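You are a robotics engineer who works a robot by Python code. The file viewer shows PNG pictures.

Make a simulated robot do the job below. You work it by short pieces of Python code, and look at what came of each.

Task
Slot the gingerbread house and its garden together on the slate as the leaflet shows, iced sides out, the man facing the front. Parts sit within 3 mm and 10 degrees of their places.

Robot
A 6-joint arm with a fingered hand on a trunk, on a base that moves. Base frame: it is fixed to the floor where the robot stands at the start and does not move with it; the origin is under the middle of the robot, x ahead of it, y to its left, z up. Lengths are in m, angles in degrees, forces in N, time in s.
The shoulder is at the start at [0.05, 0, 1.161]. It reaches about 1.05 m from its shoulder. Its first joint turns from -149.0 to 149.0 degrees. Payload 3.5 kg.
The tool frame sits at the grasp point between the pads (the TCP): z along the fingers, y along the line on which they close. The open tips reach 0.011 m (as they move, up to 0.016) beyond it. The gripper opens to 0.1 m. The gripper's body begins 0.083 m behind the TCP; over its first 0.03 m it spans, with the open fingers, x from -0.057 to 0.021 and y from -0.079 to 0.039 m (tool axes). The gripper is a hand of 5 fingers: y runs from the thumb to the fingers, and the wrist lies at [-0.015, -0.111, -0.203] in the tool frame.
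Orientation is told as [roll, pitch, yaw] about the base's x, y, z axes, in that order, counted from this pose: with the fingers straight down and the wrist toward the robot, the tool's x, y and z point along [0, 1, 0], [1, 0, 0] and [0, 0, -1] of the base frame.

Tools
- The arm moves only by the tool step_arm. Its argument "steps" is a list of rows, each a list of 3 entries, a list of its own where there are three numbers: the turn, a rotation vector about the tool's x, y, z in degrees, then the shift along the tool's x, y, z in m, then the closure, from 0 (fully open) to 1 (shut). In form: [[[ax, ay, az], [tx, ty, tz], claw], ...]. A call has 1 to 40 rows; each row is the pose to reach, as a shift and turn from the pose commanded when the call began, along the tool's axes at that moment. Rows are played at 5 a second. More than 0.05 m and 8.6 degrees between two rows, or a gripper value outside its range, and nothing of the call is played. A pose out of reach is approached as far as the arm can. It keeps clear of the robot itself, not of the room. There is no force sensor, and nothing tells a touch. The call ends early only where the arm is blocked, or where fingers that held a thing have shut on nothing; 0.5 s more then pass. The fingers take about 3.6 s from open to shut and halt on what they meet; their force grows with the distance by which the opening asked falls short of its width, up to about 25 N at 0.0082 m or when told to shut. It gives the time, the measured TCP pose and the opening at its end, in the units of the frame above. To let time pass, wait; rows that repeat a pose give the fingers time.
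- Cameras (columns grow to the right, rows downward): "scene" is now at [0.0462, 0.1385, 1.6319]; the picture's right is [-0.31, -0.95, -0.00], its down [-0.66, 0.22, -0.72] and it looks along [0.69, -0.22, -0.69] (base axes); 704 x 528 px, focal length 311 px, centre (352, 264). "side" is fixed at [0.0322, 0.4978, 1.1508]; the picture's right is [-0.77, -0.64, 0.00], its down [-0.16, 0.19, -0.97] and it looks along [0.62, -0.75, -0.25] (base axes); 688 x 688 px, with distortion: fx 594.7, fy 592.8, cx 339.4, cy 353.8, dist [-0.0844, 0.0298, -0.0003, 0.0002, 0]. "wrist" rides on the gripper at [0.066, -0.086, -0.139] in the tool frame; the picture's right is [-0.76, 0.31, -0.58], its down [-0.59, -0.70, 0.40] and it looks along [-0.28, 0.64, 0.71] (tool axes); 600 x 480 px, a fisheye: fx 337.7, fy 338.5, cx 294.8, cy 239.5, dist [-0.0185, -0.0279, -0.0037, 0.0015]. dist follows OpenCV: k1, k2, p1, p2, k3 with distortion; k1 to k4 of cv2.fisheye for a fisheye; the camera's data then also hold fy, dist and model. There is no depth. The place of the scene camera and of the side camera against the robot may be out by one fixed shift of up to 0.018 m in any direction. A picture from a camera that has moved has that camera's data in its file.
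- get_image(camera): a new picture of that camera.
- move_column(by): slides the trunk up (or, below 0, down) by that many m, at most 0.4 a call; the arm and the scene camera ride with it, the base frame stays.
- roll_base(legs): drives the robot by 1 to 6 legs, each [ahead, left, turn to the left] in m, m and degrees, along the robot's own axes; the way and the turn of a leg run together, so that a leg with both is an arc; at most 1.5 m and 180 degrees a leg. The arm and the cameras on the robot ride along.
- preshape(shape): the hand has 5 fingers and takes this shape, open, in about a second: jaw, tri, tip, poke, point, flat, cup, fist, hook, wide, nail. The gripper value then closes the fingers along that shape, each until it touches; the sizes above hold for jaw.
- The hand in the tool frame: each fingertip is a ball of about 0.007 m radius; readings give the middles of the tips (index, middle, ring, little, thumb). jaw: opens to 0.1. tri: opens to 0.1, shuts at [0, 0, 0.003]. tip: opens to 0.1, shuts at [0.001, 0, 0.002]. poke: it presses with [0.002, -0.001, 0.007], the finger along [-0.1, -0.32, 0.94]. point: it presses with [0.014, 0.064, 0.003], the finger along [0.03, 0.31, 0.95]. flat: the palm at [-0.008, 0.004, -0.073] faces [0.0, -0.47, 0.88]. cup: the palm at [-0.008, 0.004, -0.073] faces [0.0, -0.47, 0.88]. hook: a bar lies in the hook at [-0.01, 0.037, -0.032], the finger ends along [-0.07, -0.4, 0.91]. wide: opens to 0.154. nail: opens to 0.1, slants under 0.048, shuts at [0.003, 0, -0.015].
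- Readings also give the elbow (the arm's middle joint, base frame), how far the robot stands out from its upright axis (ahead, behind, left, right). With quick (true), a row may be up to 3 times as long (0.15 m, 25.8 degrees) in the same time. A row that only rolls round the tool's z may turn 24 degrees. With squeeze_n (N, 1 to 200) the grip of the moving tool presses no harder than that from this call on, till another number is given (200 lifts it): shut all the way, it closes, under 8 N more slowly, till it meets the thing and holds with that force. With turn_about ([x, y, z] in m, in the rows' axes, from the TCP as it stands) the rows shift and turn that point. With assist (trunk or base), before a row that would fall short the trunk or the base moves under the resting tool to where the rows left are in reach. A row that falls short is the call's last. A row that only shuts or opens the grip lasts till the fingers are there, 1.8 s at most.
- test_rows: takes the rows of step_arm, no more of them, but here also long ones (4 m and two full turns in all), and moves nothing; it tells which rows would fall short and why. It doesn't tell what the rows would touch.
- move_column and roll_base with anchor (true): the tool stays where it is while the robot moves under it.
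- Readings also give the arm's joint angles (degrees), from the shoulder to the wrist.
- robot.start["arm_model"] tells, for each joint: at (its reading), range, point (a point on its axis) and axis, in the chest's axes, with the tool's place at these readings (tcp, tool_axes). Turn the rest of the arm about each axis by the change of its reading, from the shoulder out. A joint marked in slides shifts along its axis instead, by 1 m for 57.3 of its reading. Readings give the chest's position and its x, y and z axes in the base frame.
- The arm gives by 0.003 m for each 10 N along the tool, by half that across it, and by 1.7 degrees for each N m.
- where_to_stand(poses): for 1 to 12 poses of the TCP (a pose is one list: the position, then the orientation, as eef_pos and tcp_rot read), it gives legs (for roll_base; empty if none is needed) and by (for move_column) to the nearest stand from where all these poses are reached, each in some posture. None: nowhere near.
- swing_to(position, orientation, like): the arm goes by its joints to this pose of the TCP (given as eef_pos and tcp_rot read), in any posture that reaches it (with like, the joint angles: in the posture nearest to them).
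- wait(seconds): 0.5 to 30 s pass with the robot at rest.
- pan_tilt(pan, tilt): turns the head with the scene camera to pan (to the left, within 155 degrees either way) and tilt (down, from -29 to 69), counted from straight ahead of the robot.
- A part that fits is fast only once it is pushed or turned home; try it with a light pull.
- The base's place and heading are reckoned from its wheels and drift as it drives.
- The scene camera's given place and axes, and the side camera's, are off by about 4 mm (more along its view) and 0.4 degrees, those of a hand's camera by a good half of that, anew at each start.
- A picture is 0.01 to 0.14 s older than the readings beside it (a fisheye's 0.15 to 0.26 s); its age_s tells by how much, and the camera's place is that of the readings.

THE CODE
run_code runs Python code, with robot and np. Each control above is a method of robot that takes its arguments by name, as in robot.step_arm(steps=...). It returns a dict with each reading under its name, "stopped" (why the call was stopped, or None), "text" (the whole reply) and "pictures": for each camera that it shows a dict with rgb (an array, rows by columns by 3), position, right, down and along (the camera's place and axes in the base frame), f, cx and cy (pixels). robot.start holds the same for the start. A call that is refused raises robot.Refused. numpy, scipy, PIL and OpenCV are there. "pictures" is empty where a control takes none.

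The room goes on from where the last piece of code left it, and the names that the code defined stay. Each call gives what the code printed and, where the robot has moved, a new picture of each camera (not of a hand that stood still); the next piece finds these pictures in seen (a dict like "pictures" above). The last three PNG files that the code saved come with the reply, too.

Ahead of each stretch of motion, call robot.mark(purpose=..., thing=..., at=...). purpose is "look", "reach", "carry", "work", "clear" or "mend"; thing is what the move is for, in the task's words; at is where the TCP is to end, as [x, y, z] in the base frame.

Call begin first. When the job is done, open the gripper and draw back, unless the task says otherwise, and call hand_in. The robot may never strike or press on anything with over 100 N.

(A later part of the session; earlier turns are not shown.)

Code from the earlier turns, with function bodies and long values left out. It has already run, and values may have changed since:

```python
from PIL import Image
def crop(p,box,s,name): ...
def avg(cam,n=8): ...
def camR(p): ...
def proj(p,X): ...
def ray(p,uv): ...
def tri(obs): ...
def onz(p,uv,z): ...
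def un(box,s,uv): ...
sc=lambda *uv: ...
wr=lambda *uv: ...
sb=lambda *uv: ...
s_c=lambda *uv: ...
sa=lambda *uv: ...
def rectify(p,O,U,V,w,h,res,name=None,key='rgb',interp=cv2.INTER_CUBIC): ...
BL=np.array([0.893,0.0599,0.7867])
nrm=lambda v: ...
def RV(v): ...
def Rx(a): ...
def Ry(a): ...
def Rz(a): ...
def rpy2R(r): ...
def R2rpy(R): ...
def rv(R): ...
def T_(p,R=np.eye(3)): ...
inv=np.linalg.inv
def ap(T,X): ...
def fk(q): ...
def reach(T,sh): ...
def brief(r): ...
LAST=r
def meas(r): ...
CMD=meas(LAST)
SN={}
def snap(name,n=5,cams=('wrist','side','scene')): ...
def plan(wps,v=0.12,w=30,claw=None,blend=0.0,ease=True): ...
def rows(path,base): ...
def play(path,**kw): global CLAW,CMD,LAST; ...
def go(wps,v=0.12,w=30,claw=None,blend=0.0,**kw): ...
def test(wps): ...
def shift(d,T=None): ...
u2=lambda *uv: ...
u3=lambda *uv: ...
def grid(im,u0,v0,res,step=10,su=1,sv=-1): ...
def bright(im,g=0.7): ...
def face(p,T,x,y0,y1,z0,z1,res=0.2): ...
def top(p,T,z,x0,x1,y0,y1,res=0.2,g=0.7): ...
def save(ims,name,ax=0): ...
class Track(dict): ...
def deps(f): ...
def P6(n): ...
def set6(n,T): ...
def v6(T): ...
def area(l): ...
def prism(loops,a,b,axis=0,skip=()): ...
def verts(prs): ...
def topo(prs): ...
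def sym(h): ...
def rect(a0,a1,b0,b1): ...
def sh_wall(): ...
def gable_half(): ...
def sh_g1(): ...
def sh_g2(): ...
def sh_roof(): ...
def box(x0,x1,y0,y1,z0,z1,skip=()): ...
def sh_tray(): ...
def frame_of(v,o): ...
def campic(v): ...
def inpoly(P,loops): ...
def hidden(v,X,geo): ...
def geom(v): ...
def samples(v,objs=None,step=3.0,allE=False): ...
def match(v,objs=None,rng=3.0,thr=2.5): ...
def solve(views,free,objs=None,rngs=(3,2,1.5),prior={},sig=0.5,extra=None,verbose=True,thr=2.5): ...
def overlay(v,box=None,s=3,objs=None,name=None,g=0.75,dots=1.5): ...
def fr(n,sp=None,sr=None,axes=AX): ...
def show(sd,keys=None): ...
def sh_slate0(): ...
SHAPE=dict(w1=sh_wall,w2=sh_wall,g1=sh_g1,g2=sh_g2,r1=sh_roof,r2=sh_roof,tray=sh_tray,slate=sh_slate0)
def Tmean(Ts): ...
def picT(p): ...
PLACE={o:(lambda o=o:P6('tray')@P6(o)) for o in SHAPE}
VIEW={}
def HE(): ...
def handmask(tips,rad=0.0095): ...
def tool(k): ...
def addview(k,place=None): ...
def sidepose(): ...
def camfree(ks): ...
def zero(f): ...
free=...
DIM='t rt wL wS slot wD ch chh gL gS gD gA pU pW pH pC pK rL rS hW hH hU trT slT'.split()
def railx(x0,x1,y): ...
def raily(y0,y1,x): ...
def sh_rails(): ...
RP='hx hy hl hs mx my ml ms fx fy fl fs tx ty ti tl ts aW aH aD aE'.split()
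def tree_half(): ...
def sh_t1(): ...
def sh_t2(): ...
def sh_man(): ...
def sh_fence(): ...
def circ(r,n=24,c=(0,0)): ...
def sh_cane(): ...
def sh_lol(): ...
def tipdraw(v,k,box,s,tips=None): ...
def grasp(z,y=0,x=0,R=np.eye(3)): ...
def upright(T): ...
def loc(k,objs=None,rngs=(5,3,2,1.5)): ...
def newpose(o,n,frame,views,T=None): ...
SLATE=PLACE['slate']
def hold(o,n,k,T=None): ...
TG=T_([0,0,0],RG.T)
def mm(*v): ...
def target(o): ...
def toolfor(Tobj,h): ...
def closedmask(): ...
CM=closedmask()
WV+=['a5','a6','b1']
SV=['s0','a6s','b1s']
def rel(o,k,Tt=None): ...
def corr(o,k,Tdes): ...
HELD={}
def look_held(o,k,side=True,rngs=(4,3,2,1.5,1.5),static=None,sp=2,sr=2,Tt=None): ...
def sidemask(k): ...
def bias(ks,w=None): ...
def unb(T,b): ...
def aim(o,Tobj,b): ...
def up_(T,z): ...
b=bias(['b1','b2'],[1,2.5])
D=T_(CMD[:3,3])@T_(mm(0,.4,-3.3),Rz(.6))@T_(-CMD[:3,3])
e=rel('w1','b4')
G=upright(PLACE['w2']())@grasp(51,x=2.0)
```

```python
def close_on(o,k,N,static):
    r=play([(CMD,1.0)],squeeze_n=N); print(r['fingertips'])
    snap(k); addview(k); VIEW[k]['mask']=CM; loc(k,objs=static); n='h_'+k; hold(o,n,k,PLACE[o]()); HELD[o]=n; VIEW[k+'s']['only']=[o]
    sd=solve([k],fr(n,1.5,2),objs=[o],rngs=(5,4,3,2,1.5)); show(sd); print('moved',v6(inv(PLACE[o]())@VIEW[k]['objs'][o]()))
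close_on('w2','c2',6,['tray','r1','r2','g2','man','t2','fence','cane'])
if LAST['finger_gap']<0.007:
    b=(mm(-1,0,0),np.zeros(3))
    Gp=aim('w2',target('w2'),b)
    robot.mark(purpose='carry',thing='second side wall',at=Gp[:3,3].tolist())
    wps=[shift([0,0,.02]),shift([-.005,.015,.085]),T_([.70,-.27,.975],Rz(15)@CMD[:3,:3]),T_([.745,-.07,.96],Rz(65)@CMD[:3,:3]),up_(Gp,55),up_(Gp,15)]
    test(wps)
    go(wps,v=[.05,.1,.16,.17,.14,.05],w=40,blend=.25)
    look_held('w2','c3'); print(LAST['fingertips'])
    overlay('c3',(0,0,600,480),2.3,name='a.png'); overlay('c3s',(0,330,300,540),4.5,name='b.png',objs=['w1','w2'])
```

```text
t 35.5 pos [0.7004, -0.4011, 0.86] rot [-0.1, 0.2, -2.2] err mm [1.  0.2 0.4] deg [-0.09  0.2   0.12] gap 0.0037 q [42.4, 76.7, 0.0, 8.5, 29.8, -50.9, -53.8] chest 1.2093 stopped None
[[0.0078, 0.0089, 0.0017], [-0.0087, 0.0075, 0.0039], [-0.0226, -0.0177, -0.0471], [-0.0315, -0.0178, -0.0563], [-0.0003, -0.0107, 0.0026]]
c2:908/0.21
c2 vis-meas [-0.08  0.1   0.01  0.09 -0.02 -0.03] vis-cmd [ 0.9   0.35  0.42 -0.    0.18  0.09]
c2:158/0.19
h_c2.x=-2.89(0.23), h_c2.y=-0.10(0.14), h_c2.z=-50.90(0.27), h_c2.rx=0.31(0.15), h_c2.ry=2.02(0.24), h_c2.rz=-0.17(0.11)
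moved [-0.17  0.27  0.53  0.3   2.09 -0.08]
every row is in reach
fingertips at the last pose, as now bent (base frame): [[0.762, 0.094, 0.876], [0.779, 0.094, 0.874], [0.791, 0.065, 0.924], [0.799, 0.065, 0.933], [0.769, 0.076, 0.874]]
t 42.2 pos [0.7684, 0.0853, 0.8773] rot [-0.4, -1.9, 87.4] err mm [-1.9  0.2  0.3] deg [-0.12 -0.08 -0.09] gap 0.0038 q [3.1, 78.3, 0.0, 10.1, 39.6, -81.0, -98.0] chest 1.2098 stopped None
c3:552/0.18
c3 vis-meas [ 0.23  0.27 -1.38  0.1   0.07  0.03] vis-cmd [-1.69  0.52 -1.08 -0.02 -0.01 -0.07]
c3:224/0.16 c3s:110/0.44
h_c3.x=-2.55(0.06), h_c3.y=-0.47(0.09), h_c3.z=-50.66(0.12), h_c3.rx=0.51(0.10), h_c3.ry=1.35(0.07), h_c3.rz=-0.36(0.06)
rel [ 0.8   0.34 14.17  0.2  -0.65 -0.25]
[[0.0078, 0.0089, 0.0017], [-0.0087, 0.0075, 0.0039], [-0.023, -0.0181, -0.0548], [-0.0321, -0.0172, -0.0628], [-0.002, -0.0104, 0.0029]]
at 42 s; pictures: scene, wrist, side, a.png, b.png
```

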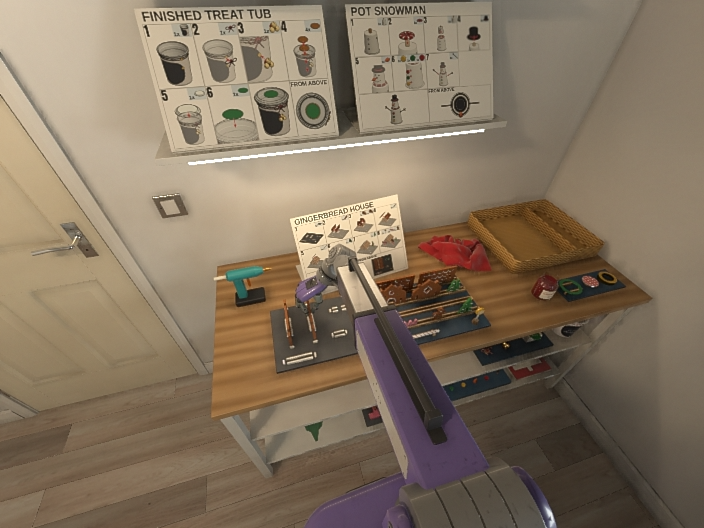

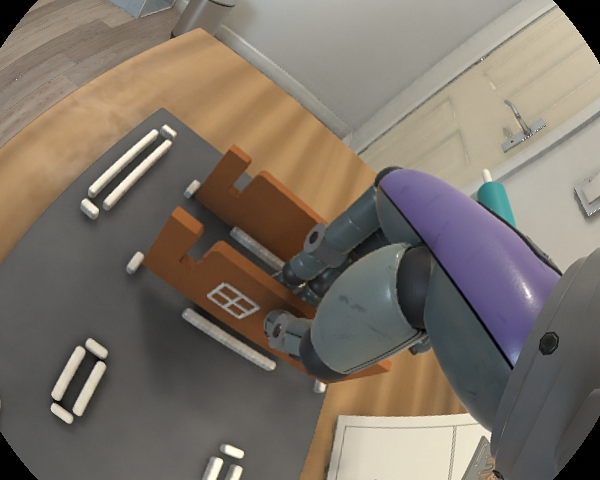

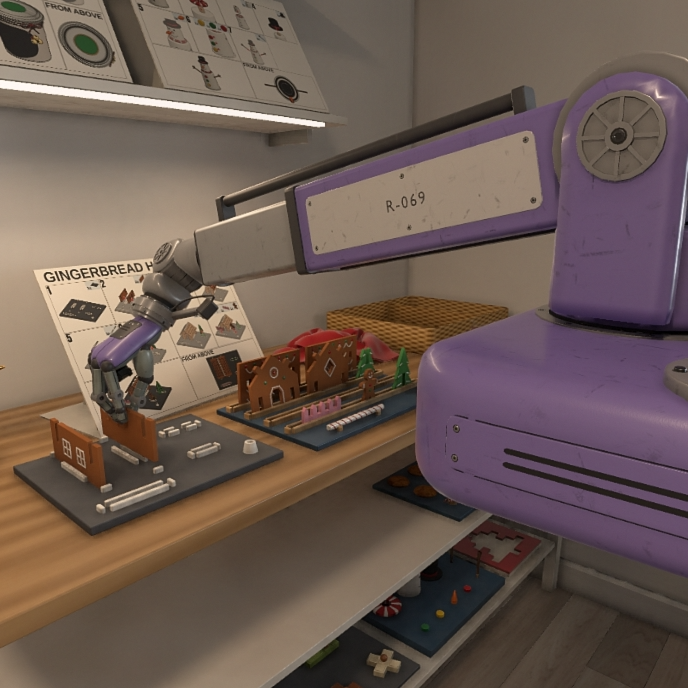

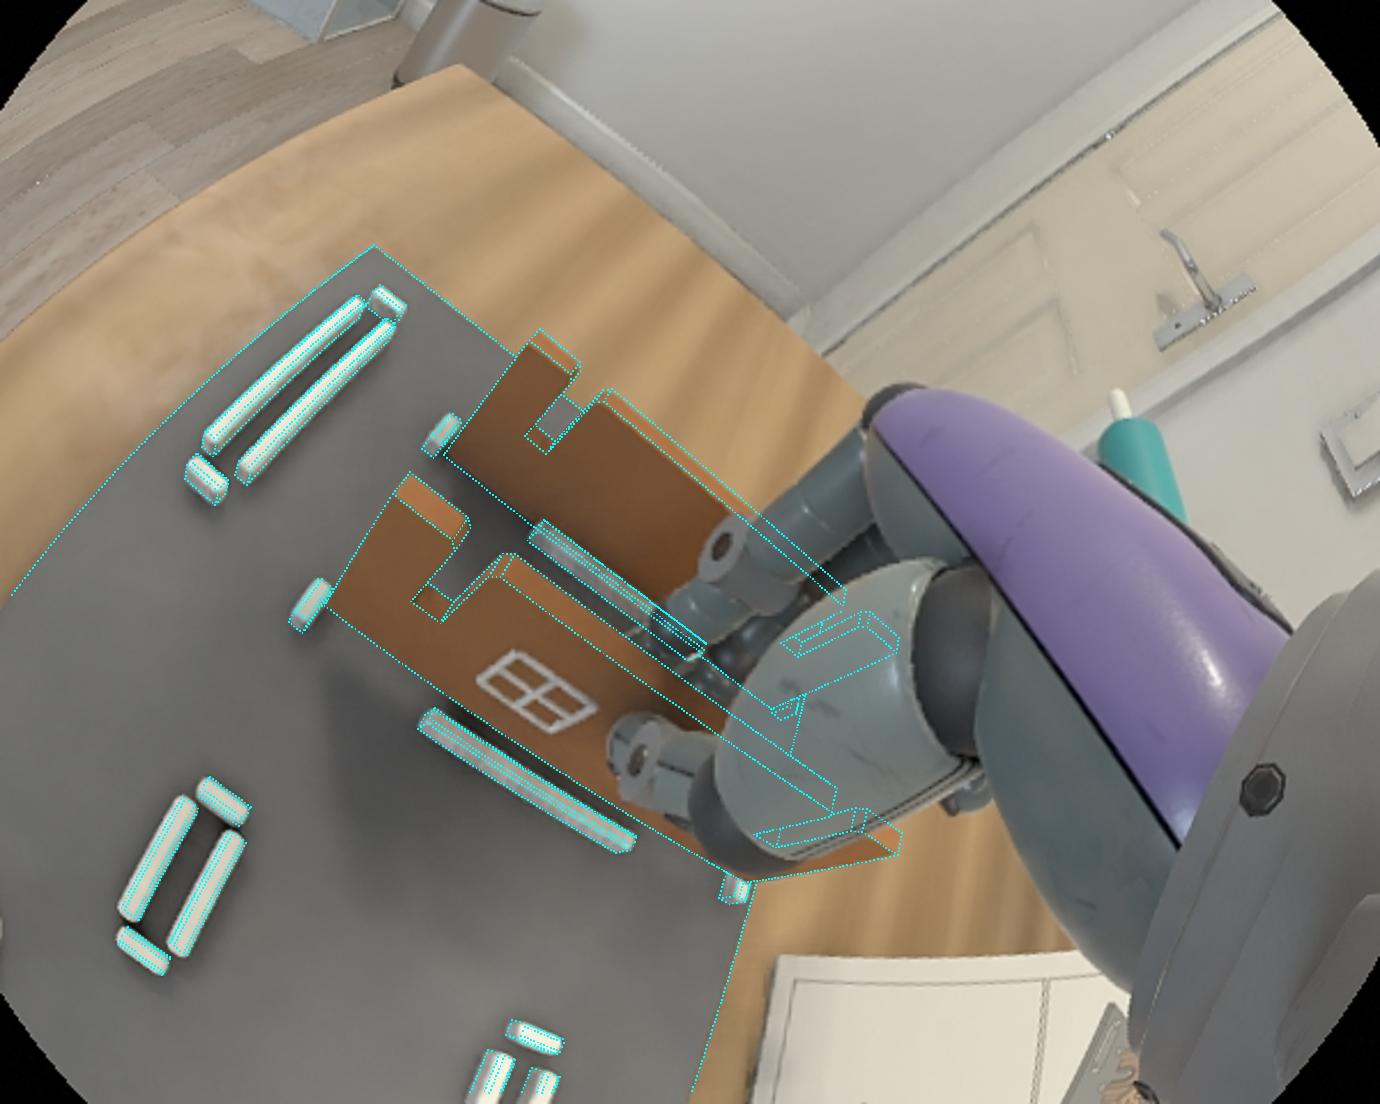

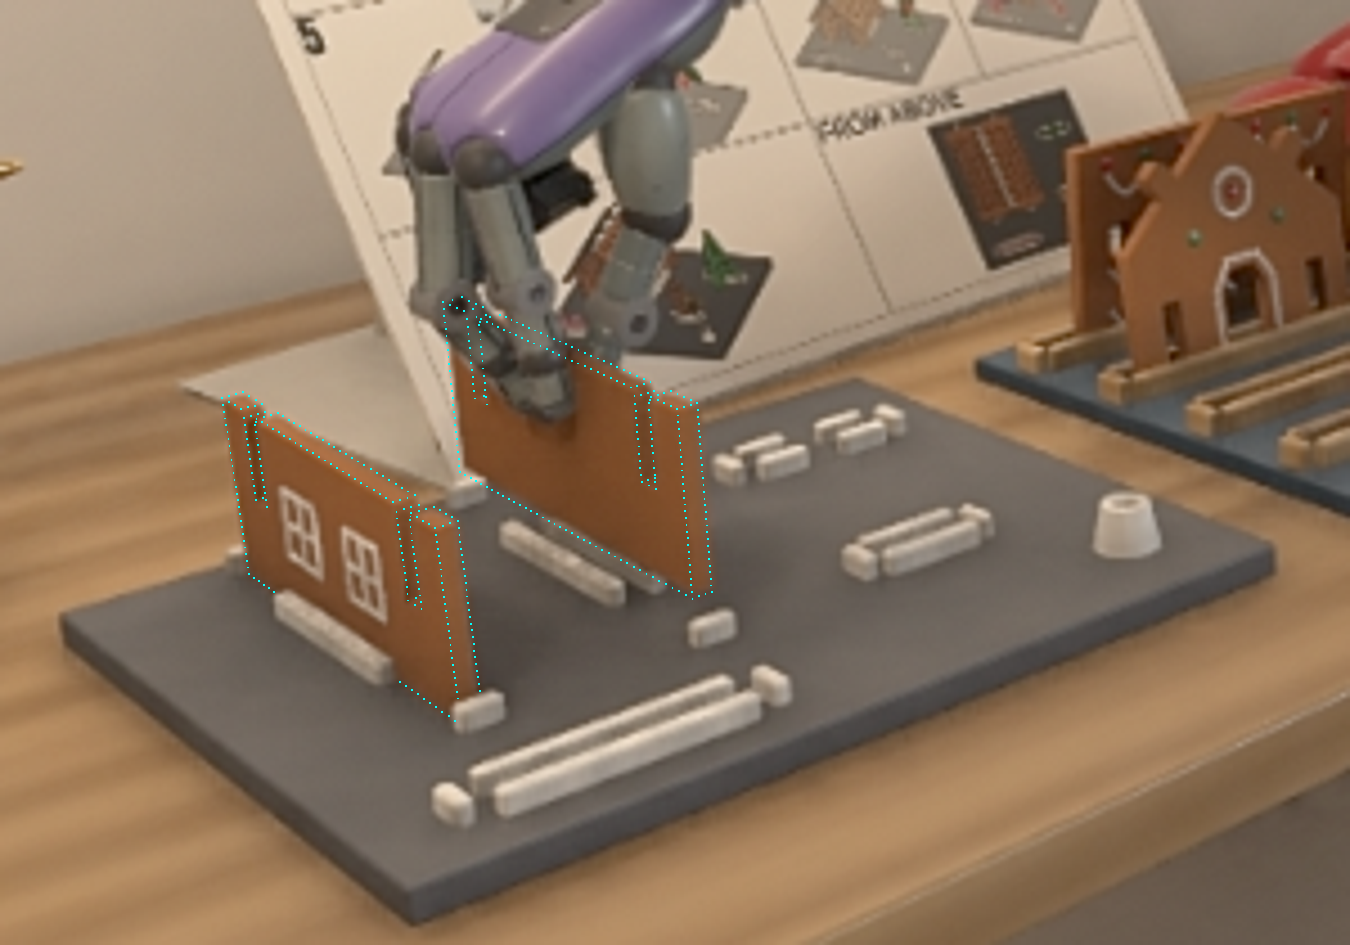

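```python
WV+=['b5','c1','c3']; SV+=['c3s']; VIEW['c3s']['only']=['w1','w2']
def camfree(ks): 
    f={}
    for k in ks: f.update(fr('d_'+k,.8,.09))
    return f
free.update(camfree(WV)); free.update(fr('h_c3',2,2)); free.update(fr('p_w1',2,1,['x','y','ry','rz'])); free['d_a0.z']=.8
def zero(f): return {k:0 for k in f if k.startswith('d_') or k.startswith('he.') or (k.endswith('.ry') and k.split('.')[0] in('w1','w2','g1','g2','r1','r2'))}
sd=solve(WV+SV,free,rngs=(2,1.5,1.5),prior=zero(free)); show(sd,[k for k in sd if k.split('.')[0] in('he','side','slate','tray','h_c3','g1b','p_w1','g2')]+RP+DIM)
print(rel('w2','c3'),rel('w1','c3'))
b=bias(['c3']); b[0][2]=0.0003; print(b)
go([aim('w2',up_(target('w2'),10),b),aim('w2',up_(target('w2'),0.3),b)],v=[.01,.015])
look_held('w2','c4',side=False)
```

```text
a0:816/0.14 a1:1210/0.15 a2:1497/0.15 a3:1524/0.15 a4:1454/0.13 a5:1450/0.14 a6:1494/0.15 b1:1518/0.18 b5:1411/0.19 c1:1225/0.19 c3:918/0.14 s0:1262/0.15 a6s:142/0.24 b1s:117/0.49 c3s:210/0.27
he.rx=-0.09(0.03), he.ry=-0.12(0.03), he.rz=-0.14(0.07), side.x=1.23(1.12), side.y=4.88(1.09), side.z=13.52(1.12), side.rx=-0.04(0.02), side.ry=0.03(0.03), side.rz=-0.19(0.07), tray.x=589.27(0.39), tray.y=-122.20(0.41), tray.z=808.51(0.99), tray.rz=-2.28(0.06), slate.x=739.27(0.40), slate.y=69.02(0.39), slate.z=810.80(0.99), slate.rz=-2.69(0.06), g2.x=169.80(0.18), g2.y=-209.50(0.19), g2.ry=-0.13(0.09), g2.rz=-0.03(0.05), he.x=0.14(0.42), he.y=0.31(0.41), he.z=0.27(0.97), g1b.x=168.87(0.18), g1b.y=-74.72(0.08), g1b.z=0.48(0.09), g1b.ry=9.04(0.09), g1b.rz=-0.02(0.06), h_c3.x=-2.56(0.41), h_c3.y=-0.38(0.41), h_c3.z=-50.58(0.97), h_c3.rx=0.43(0.10), h_c3.ry=1.55(0.08), h_c3.rz=-0.41(0.09), p_w1.x=30.61(0.07), p_w1.y=92.62(0.13), p_w1.ry=-0.29(0.10), p_w1.rz=-90.87(0.05), hx=29.84(0.07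), hy=54.75(0.07), hl=35.42(0.11), hs=78.85(0.09), mx=-39.74(0.10), my=-64.94(0.13), ml=17.18(0.18), ms=23.01(0.09), fx=-95.18(0.10), fy=74.99(0.11), fl=39.45(0.13), fs=48.69(0.10), tx=60.26(0.10), ty=-90.02(0.11), ti=7.93(0.13), tl=24.98(0.13), ts=33.47(0.08), aW=5.13(0.05), aH=8.75(0.19), aD=7.04(0.02), aE=12.48(0.14), t=6.65(0.02), rt=6.65(0.05), wL=149.58(0.15), wS=53.95(0.06), slot=8.36(0.04), wD=30.24(0.12), ch=1.80(0.05), chh=2.74(0.15), gL=111.50(0.12), gS=38.10(0.04), gD=31.66(0.13), gA=39.92(0.05), pU=39.81(0.06), pW=11.44(0.09), pH=12.06(0.05), pC=1.84(0.10), pK=3.59(0.34), rL=149.32(0.15), rS=53.88(0.09), hW=9.49(0.16), hH=14.27(0.22), hU=39.14(0.13), trT=8.20(0.09), slT=11.21(0.07)
[ 0.37  0.03 14.85  0.17 -0.39 -0.29] [ 0.23  0.77  0.    0.   -0.29 -0.87]
(array([-0.001 ,  0.0004,  0.0003]), array([-0.0825,  0.0507, -0.062 ]))
t 44.0 pos [0.7696, 0.0851, 0.8635] rot [-0.6, -1.3, 87.9] err mm [-0.6  0.1  2.1] deg [-0.33 -0.1   0.11] gap 0.004 q [2.8, 77.2, 0.0, 10.2, 39.1, -80.0, -98.9] chest 1.2098 stopped None
c4:565/0.14
c4 vis-meas [-1.32 -0.07  0.41 -0.03  0.05  0.05] vis-cmd [-1.91 -0.    2.48 -0.36 -0.05  0.16]
c4:191/0.13
h_c4.x=-1.97(0.11), h_c4.y=-1.09(0.13), h_c4.z=-51.13(0.25), h_c4.rx=-0.45(0.14), h_c4.ry=1.01(0.10), h_c4.rz=-0.99(0.09)
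rel [-0.12  0.02  1.95 -0.98 -0.27 -0.35]
at 44 s; pictures: scene, wrist, side
```

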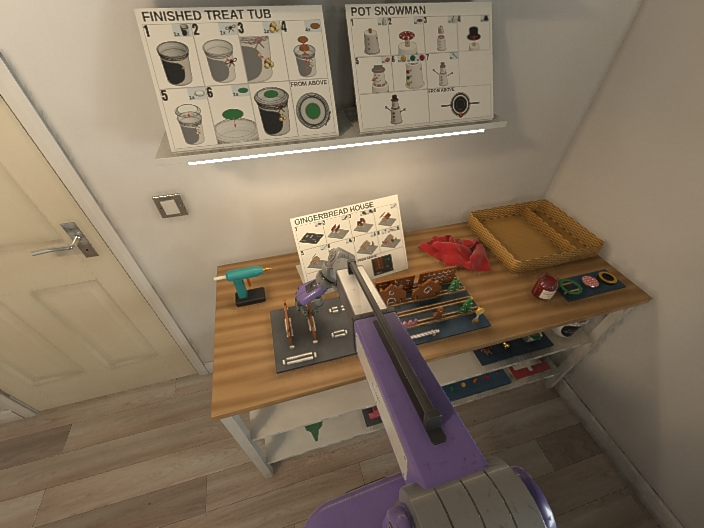

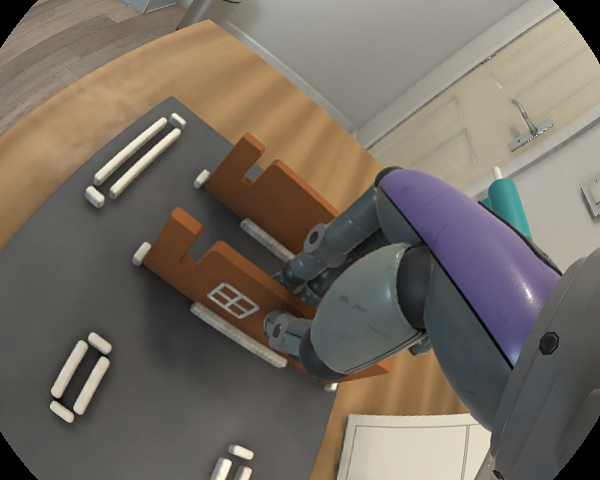

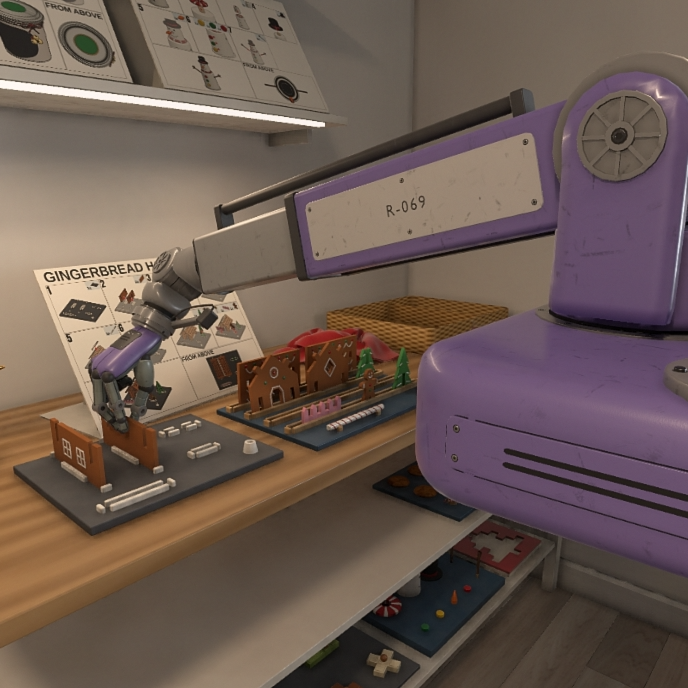

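```python
go(shift(mm(0,0,-1.8)),v=.01)
robot.mark(purpose='clear',thing='second side wall',at=(CMD[:3,3]+[0,0,.04]).tolist())
play([(CMD,0.82)]); print(LAST['fingertips'])
snap('c5'); newpose('w2','p_w2',SLATE,[],target('w2')); addview('c5'); loc('c5',objs=['slate','rails','tray'])
sd=solve(['c5'],fr('p_w2',2,1,['x','y','ry','rz']),objs=['w2'],rngs=(4,3,2,1.5)); print(rel('w2','c5'))
def handcrop(k,s=7,half=48):
    u=proj(campic(k+'s'),ap(tool(k),[0,-.01,-.045]))[0]; box=[int(u[0]-half),int(u[1]-half),int(u[0]+half),int(u[1]+half)]
    im=Image.fromarray(bright(SN[k]['side']['rgb'],.6)).crop(box).resize((2*half*s,2*half*s),Image.LANCZOS); print(k,box); return np.array(im)
save([np.concatenate([handcrop('a6'),handcrop('b1')],1),np.concatenate([handcrop('c3'),handcrop('c2')],1)],'a.png')
save([np.concatenate([handcrop('a4'),handcrop('b5')],1),np.concatenate([handcrop('c5'),handcrop('c1')],1)],'b.png')
save([overlay(k,(240,160,440,400),3.5,objs=['none'],g=.6) for k in('c3','c5')],'c.png',1)
```

```text
t 44.4 pos [0.7698, 0.0856, 0.8619] rot [-0.5, -1.3, 87.9] err mm [-0.4  0.6  2.3] deg [-0.33 -0.    0.11] gap 0.004 q [2.9, 77.2, 0.0, 10.2, 39.1, -80.0, -99.0] chest 1.2098 stopped None
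t 46.1 pos [0.7684, 0.0853, 0.8609] rot [-0.6, -1.3, 87.9] err mm [-1.8  0.3  1.3] deg [-0.33 -0.1   0.11] gap 0.0168 q [2.9, 77.1, 0.0, 10.2, 39.1, -79.9, -99.1] chest 1.2098 stopped None
[[0.0073, 0.0156, 0.0035], [-0.009, 0.0166, 0.0043], [-0.024, -0.0172, -0.0411], [-0.033, -0.0161, -0.0495], [0.0, -0.0172, 0.0025]]
c5:541/0.15
c5 vis-meas [ 0.24 -0.68 -0.22 -0.04  0.04  0.04] vis-cmd [-1.56 -0.41  1.05 -0.37 -0.06  0.15]
c5:156/0.12
[ 0.17  0.59  0.   -0.   -0.35 -0.21]
a6 [264, 311, 360, 407]
b1 [15, 344, 111, 440]
c3 [81, 334, 177, 430]
c2 [324, 294, 420, 390]
a4 [267, 274, 363, 370]
b5 [17, 358, 113, 454]
c5 [82, 344, 178, 440]
c1 [325, 293, 421, 389]
at 46 s; pictures: scene, wrist, side, a.png, b.png, c.png
```

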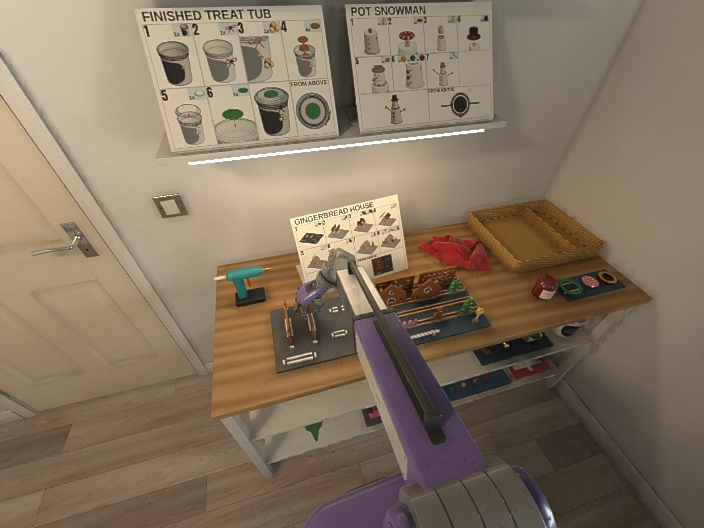

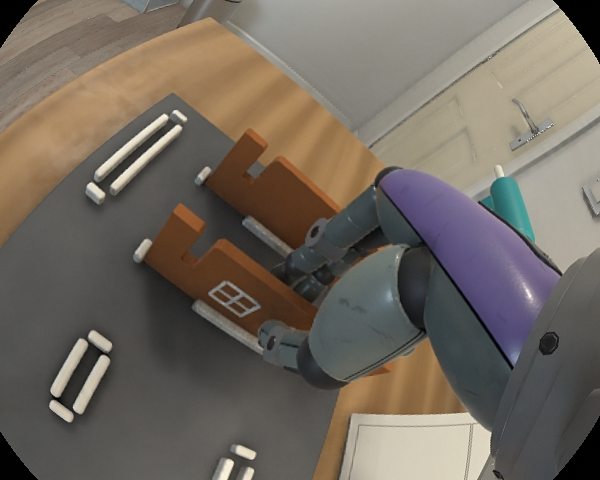

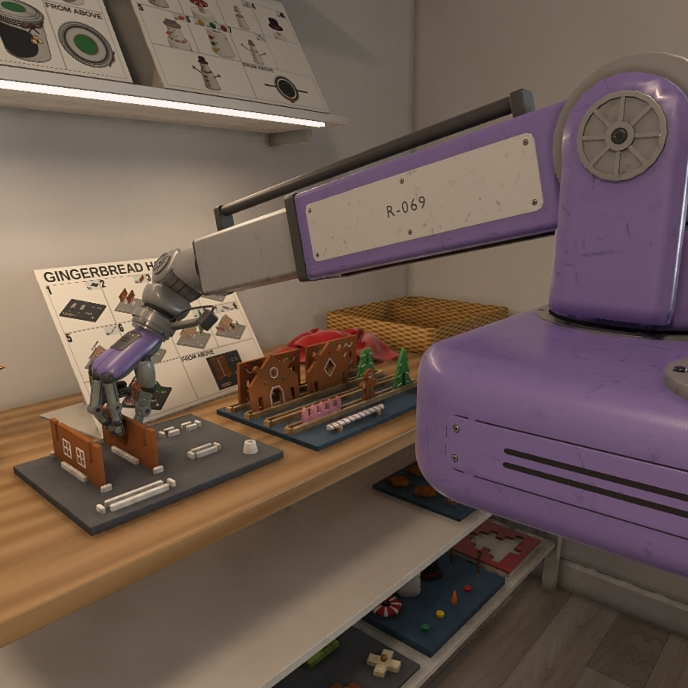

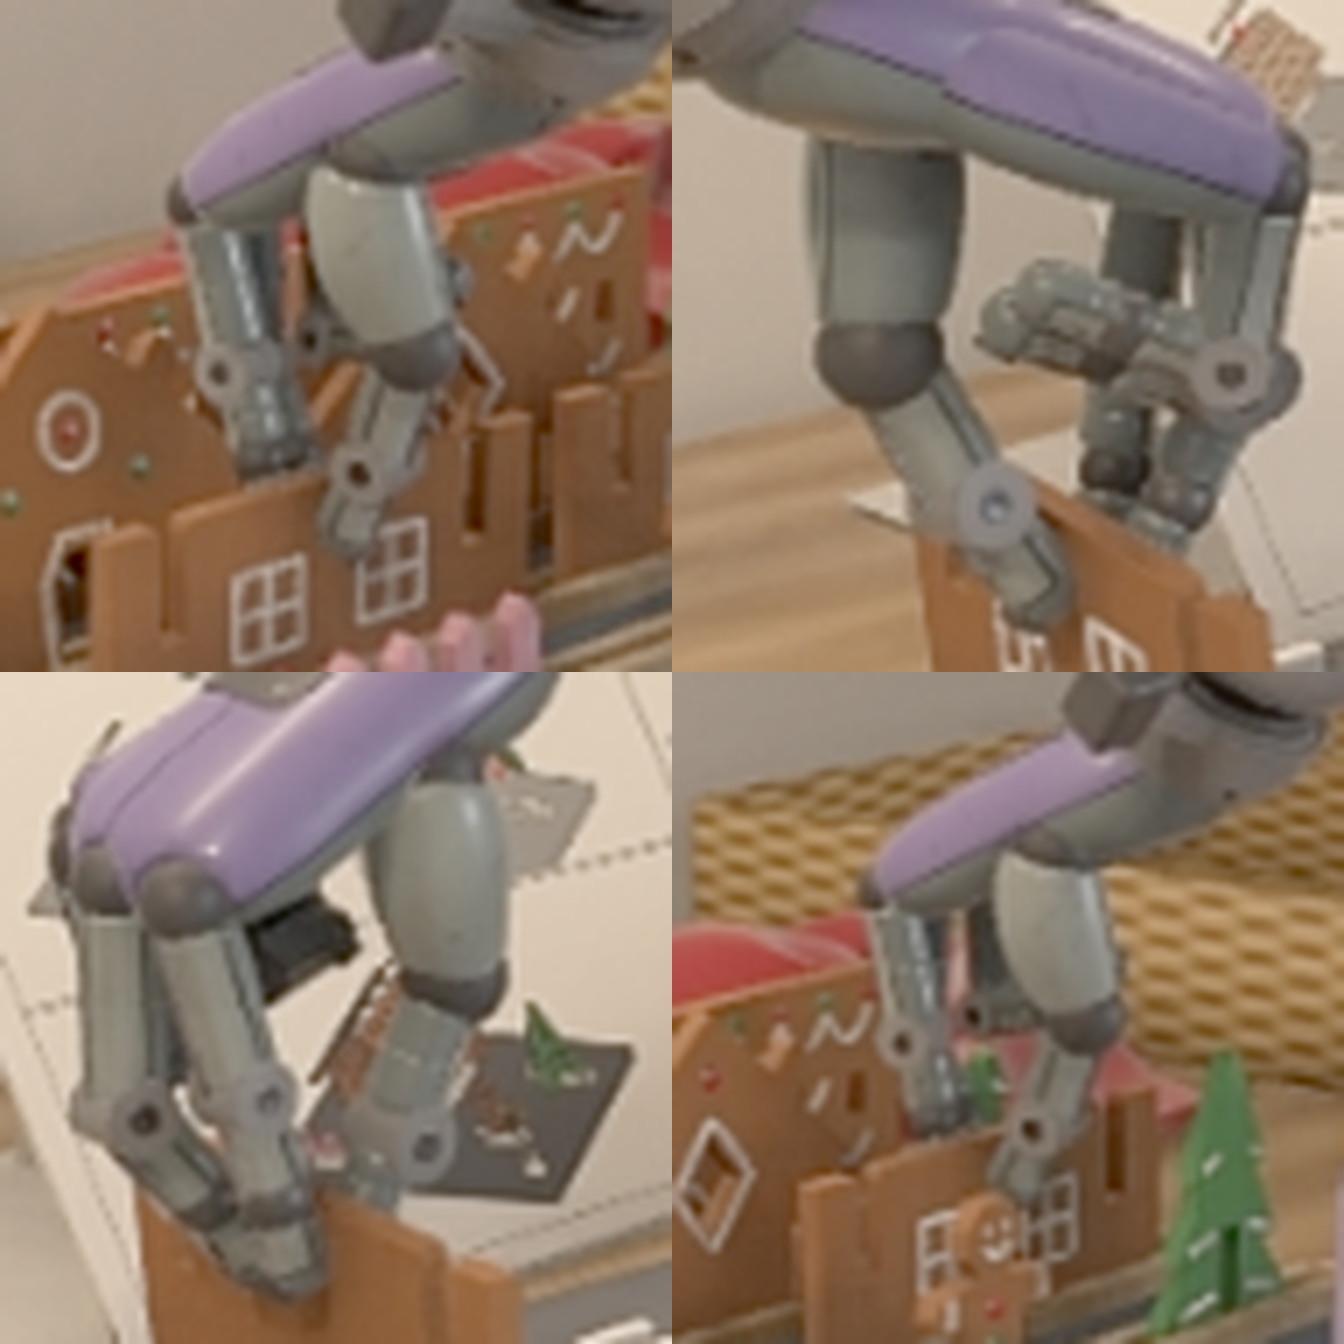

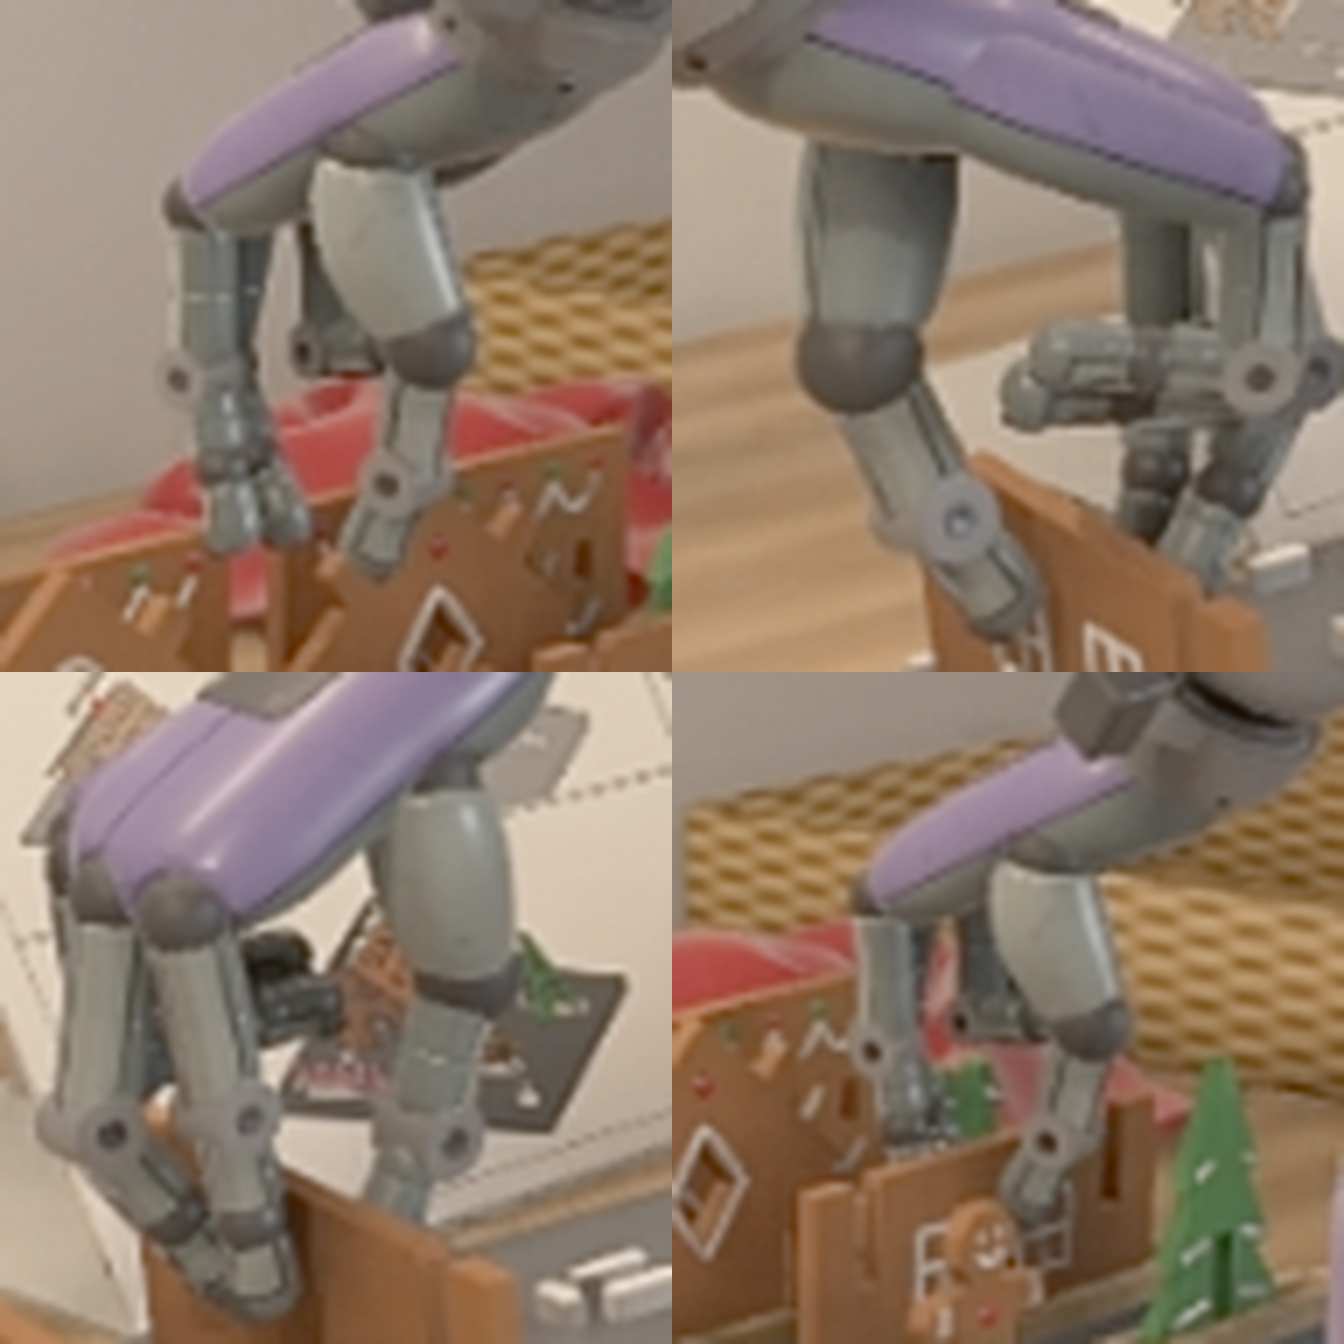

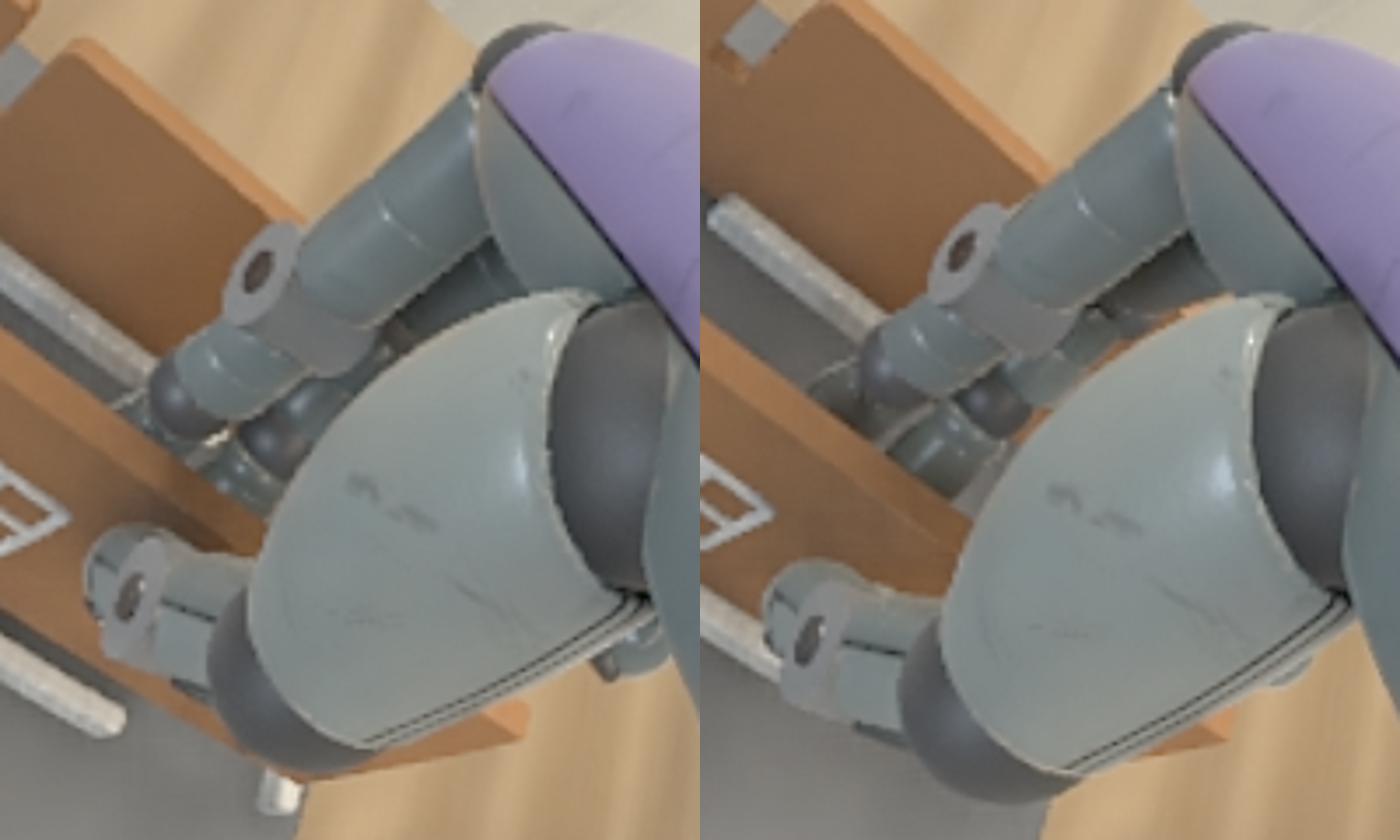

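```python
BX=dict(a6=[264,311],b1=[15,344],c3=[81,334],c2=[324,294],a4=[267,274],b5=[17,358],c5=[82,344],c1=[325,293])
def tp(k,v):
    p=campic(v); T=inv(tool(k))@picT(p); p['position']=T[:3,3]; p['right'],p['down'],p['along']=T[:3,:3].T; return p
def so(k,x,y): return (tp(k,k+'s'),un(BX[k],7,(x%672,y%672)))
def wo(k,x,y): return (tp(k,k),un((240,160),3.5,(x%700,y)))
for n,o in dict(
 c_iMCP=[so('c3',183,895),so('a6',203,195),so('c2',887,885)],
 c_mMCP=[so('c3',103,878),so('b1',1268,165)],
 c_iPIPdisc=[so('c3',268,1100),so('c2',901,1043),wo('c3',259,270)],
 c_iDIP=[so('c3',270,1195),so('b1',1113,467),wo('c3',190,398)],
 c_mDIP=[so('c3',208,1205),so('b1',1183,500),wo('c3',280,440)],
 c_tIPdisc=[so('c3',428,1146),so('c2',1031,1130),wo('c3',131,595)],
 c_tMCP=[so('c3',455,972),so('b1',880,350),so('c2',1083,1015)],
 o_iPIPdisc=[so('c5',250,1117),so('c1',872,1052),wo('c5',962,251)],
 o_mPIP=[so('c5',88,1133),so('b5',1300,363)],
 o_iDIP=[so('c5',245,1218),so('b5',1155,470),wo('c5',900,375)],
 o_mDIP=[so('c5',178,1218),so('b5',1228,483),wo('c5',995,405)],
 o_tIPdisc=[so('c5',456,1140),so('c1',1047,1141),wo('c5',810,637)],
 o_tMCP=[so('c5',467,968),so('b5',860,355),so('c1',1092,1022)],
 ).items():
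    X,e=tri(o); print(n,(X*1000).round(1),e)
def onx(o,x):
    p,uv=o; d=ray(p,uv)[0]; return ((p['position']+d*(x/1000-p['position'][0])/d[0])*1000).round(1)
print('mPIP closed',onx(so('c3',146,1121),-1),'open',onx(so('c5',111,1137),-1),onx(so('b5',1320,368),-18))
print('lPIP',onx(so('b1',1232,374),-48),onx(so('b5',1260,378),-48),'rPIP',onx(so('a6',312,338),-17),onx(so('c1',961,1021),-17))
```

```text
c_iMCP [ 10.   27.3 -78.1] [array([-0.1, -0.3]), array([-0.2,  0.2]), array([0.2, 0. ])]
c_mMCP [-21.3  30.3 -75.7] [array([-1.4,  0.1]), array([-1.4,  0.1])]
c_iPIPdisc [ 17.2  16.  -35.8] [array([-0.1, -0.1]), array([0.1, 0.1]), array([-0.1, -0.6])]
c_iDIP [  8.6  10.8 -13. ] [array([ 1. , -0.1]), array([0.6, 0.3]), array([ 1.3, -1.1])]
c_mDIP [-8.7 16.4 -8.9] [array([ 0.3, -0.8]), array([0.7, 0.5]), array([-1.2, -0.4])]
c_tIPdisc [  8.1 -23.  -15.9] [array([-0.2, -0.1]), array([0.2, 0. ]), array([-0.7, -0.7])]
c_tMCP [  1.4 -34.8 -48.9] [array([-0.2,  0.3]), array([-0.2, -0.3]), array([0.1, 0. ])]
o_iPIPdisc [ 18.1  22.  -34.1] [array([-0.3,  0.7]), array([ 1.1, -0.3]), array([-1. , -3.8])]
o_mPIP [ -6.4  43.3 -30.9] [array([-0.,  0.]), array([-0.,  0.])]
o_iDIP [  7.3  17.9 -10.5] [array([ 0.5, -0.1]), array([-0.2,  0.8]), array([ 1.8, -1.9])]
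o_mDIP [-9.2 24.7 -9.3] [array([-0.1, -1.1]), array([-0.2,  1.3]), array([-0.4, -1.9])]
o_tIPdisc [  7.8 -29.1 -15.2] [array([0.1, 0.3]), array([ 0.1, -0.2]), array([ 0.2, -0.2])]
o_tMCP [  0.9 -38.6 -48.9] [array([0.4, 0.3]), array([ 0.5, -0.1]), array([ 0.1, -0.2])]
mPIP closed [ -1.   32.5 -30.6] open [ -1.   41.2 -30.9] [-18.   41.5 -32.7]
lPIP [-48.    9.1 -45.2] [-48.   13.8 -43.1] rPIP [-17.   16.2 -38.4] [-17.   21.6 -36.4]
at 46 s; pictures: none, as the robot has not moved
```

```python
HC=dict(i=[(10,27,-78,10),(9,16,-35.5,9.5),(8.5,10.8,-13,7),(8,8.9,2,7)],m=[(-9,29,-77,10),(-9,33,-31,9.5),(-8.7,17,-9,7),(-8.7,7.5,4,7)],r=[(-27,25,-79,10),(-25,16,-38,9.5),(-23,-18,-48,7.5)],l=[(-45,17,-82,10),(-41,9,-45,9.5),(-32,-17,-57,7.5)],t=[(0,-24,-88,14),(1,-35,-49,12),(0,-23,-16,9.5),(0,-10.7,3,7.5)])
HO=dict(i=[(10,27,-78,10),(9,22,-34.5,9.5),(8,18,-11,7),(8,15.8,3.5,7)],m=[(-9,29,-77,10),(-9,41.5,-31,9.5),(-9,24.7,-9.3,7),(-9,16.6,4,7)],r=[(-27,25,-79,10),(-25,21.6,-36.4,9.5),(-23.5,-17,-41,7.5)],l=[(-45,17,-82,10),(-41,14,-43,9.5),(-33,-16,-49.5,7.5)],t=[(0,-24,-88,14),(1,-38.6,-49,12),(0,-29,-15.2,9.5),(0,-17.2,2.5,7.5)])
def spheres(op):
    "op 0: shut on a plate, 1: closure 0.82"
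    S=[];N=[]
    for k in HC:
        P_=np.array(HC[k])*(1-op)+np.array(HO[k])*op
        for j,(a,b) in enumerate(zip(P_[:-1],P_[1:])):
            for s in np.linspace(0,1,7):
                q=a*(1-s)+b*s
                if 0<s<1: q[3]=min(q[3],8 if k!='t' else (15 if j==0 else 8.5))
                S.append(q); N.append(f'{k}{j+s:.1f}')
    for x in np.linspace(-44,10,5):
        for s in np.linspace(0,1,7): S.append([x*(1-.3*s)-4*s,22-80*s,-82-43*s,14]); N.append('palm')
    for s in np.linspace(0,1,5): S.append([-15,-62-49*s,-138-65*s,42]); N.append('wrist')
    S.append([70,-94,-149,24]); N.append('cam')
    return np.array(S,float)/1000,N
def sdf(prs,X):
    X=np.asarray(X)*1000; best=np.full(len(X),1e9)
    for loops,a,b,axis,skip in prs:
        Y=np.roll(X,-axis,1); P_=Y[:,1:]; d=np.full(len(X),1e9); L=[np.asarray(l,float) for l in loops]
        for l in L:
            e=np.roll(l,-1,0)-l; w=P_[:,None]-l; t=np.clip((w*e).sum(2)/((e*e).sum(1)+1e-12),0,1); d=np.minimum(d,np.linalg.norm(w-t[...,None]*e,axis=2).min(1))
        d[inpoly(P_,L)]*=-1; h=abs(Y[:,0]-(a+b)/2)-abs(b-a)/2
        best=np.minimum(best,np.minimum(np.maximum(d,h),0)+np.hypot(np.maximum(d,0),np.maximum(h,0)))
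    return best
LEAF=T_(BL+[-.004,.005,.014],Rz(4.3)); SHX=dict(leaf=lambda:[prism([[(0,0),(263,148),(0,150)]],-420,0,1)],table=lambda:[box(520,1150,-1100,420,760,800)])
def world(skip=()):
    w={o:(PLACE[o](),SHAPE[o]()) for o in SHAPE if o not in skip}; w['leaf']=(LEAF,SHX['leaf']()); w['table']=(np.eye(4),SHX['table']()); return w
def surf(o,d=4):
    prs=SHAPE[o](); V=verts(prs); F,E=topo(prs); P_=[V]
    for i,j,*_ in E:
        n=int(np.linalg.norm(V[i]-V[j])*1000/d)
        if n: s=np.linspace(0,1,n+2)[1:-1,None]; P_.append(V[i]*(1-s)+V[j]*s)
    return np.concatenate(P_)
def clear(Ts,op=1,w=None,held=None,h=None,lim=15,quiet=False):
    if isinstance(Ts,np.ndarray): Ts=[Ts]
    Ts=[t[0] if isinstance(t,tuple) else t for t in Ts]
    w=w or world([held]); S,N=spheres(op); res={}
    X=np.concatenate([ap(T,S[:,:3]) for T in Ts]); R=np.tile(S[:,3]*1000,len(Ts))
    if held: Hs=ap(TG@P6(HELD[held]) if h is None else h,surf(held,6)); XH=np.concatenate([ap(T,Hs) for T in Ts])
    for o,(T,prs) in w.items():
        V=verts(prs); lo,hi=V.min(0),V.max(0)
        def f(X,R):
            Y=ap(inv(T),X); d=np.linalg.norm(np.maximum(np.maximum(lo-Y,Y-hi),0),axis=1)*1000; m=d-R<lim
            if m.any(): d[m]=sdf(prs,Y[m])
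            return d-R
        d=f(X,R); i=d.argmin()
        if d[i]<lim: res[o]=(round(float(d[i]),1),N[i%len(N)],int(i//len(N)))
        if held:
            d=f(XH,0); i=d.argmin()
            if d[i]<lim: res[held+'/'+o]=(round(float(d[i]),1),int(i//len(Hs)))
    if not quiet: print('clear',len(Ts),res)
    return res
def dense(path,n=3):
    Ts=[CMD]+[p[0] for p in path]; o=[]
    for a,b in zip(Ts[:-1],Ts[1:]):
        for s in np.arange(1,n+1)/n: o.append(T_(a[:3,3]*(1-s)+b[:3,3]*s,a[:3,:3]@RV(rv(a[:3,:3].T@b[:3,:3])*s)))
    return o
def SH(): return np.array(LAST['chest position'])+np.array(LAST['chest axes'][0])*.05
def rch(path):
    a=np.array([reach(p[0] if isinstance(p,tuple) else p,SH()) for p in path]); print('L',a[:,0].min(),a[:,0].max(),'j5',a[:,1].min(),a[:,1].max(),'n',len(path))
for lean in (0,-3,-5):
    G=PLACE['g1']()@grasp(86,x=1.0,R=Ry(lean)); clear(G); clear(G,0)
G=PLACE['g1']()@grasp(86,x=.8)
path=plan([shift([0,0,.05]),G@T_(mm(45,0,-50)),G@T_(mm(0,0,-40)),G],v=[.08,.16,.1,.05],w=50,blend=.25); clear(dense(path)); rch(path)
```

```text
clear 1 {'g1': (5.4, 't3.0', 0), 'r1': (2.1, 'm2.0', 0)}
clear 1 {'g1': (-1.8, 'm3.0', 0), 'r1': (7.7, 'm1.7', 0)}
clear 1 {'g1': (5.2, 't3.0', 0), 'r1': (3.2, 'm2.2', 0)}
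clear 1 {'g1': (-1.6, 'm3.0', 0), 'r1': (8.9, 'm1.8', 0)}
clear 1 {'g1': (5.1, 't3.0', 0), 'r1': (3.8, 'm2.2', 0)}
clear 1 {'g1': (-1.5, 'm3.0', 0), 'r1': (9.7, 'm1.8', 0)}
clear 60 {'w2': (5.3, 't3.0', 3), 'g1': (5.6, 't3.0', 53), 'r1': (2.3, 'm2.0', 59)}
L 0.589 0.66 j5 54.5 82.0 n 20
at 46 s; pictures: none, as the robot has not moved
```

```python
G=PLACE['g1']()@grasp(86,x=-1.0,y=.5,R=Ry(-1.5)@Rx(-10))
G=shift(mm(0,0,-.7),G)
path=plan([shift([0,0,.055]),shift(mm(0,45,52),G),shift(mm(5,0,38),G),G],v=[.08,.16,.1,.04],w=50,blend=.25); c=clear(dense(path)); rch(path)
h=inv(G)@PLACE['g1']()@T_([0,0,0],Ry(-1.5)); print([reach(up_(target('g1'),z)@inv(h),SH()) for z in (0,70,90)])
if min(v[0] for v in c.values())>2.5:
    robot.mark(purpose='reach',thing='front gable with the door',at=G[:3,3].tolist())
    play(path); snap('d1'); addview('d1'); loc('d1',objs=['tray','r1','slate','rails','fence','cane'])
    print(ap(inv(PLACE['g1']())@tool('d1'),SN['d1']['tips'])*1000)
    overlay('d1',(0,50,450,480),3,name='a.png')
```

```text
clear 63 {'w2': (5.3, 't3.0', 3), 'g1': (4.4, 'i3.0', 56), 'r1': (4.7, 'm2.0', 62)}
L 0.565 0.66 j5 49.3 82.3 n 21
[(np.float64(0.509), np.float64(47.4), np.float64(-12.6)), (np.float64(0.498), np.float64(54.5), np.float64(-4.7)), (np.float64(0.497), np.float64(56.6), np.float64(-2.5))]
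Traceback (most recent call last):
  File "code29", line 8, in <module>
    play(path); snap('d1'); addview('d1'); loc('d1',objs=['tray','r1','slate','rails','fence','cane'])
    ~~~~^^^^^^
  File "code7", line 44, in play
    ch=path[i:i+40]; r=robot.step_arm(steps=rows(ch,CMD),**kw); LAST=r
                       ~~~~~~~~~~~~~~^^^^^^^^^^^^^^^^^^^^^^^^^
Refused: row 6 steps farther than a row can; nothing moved
at 46 s; pictures: scene, wrist, side
```

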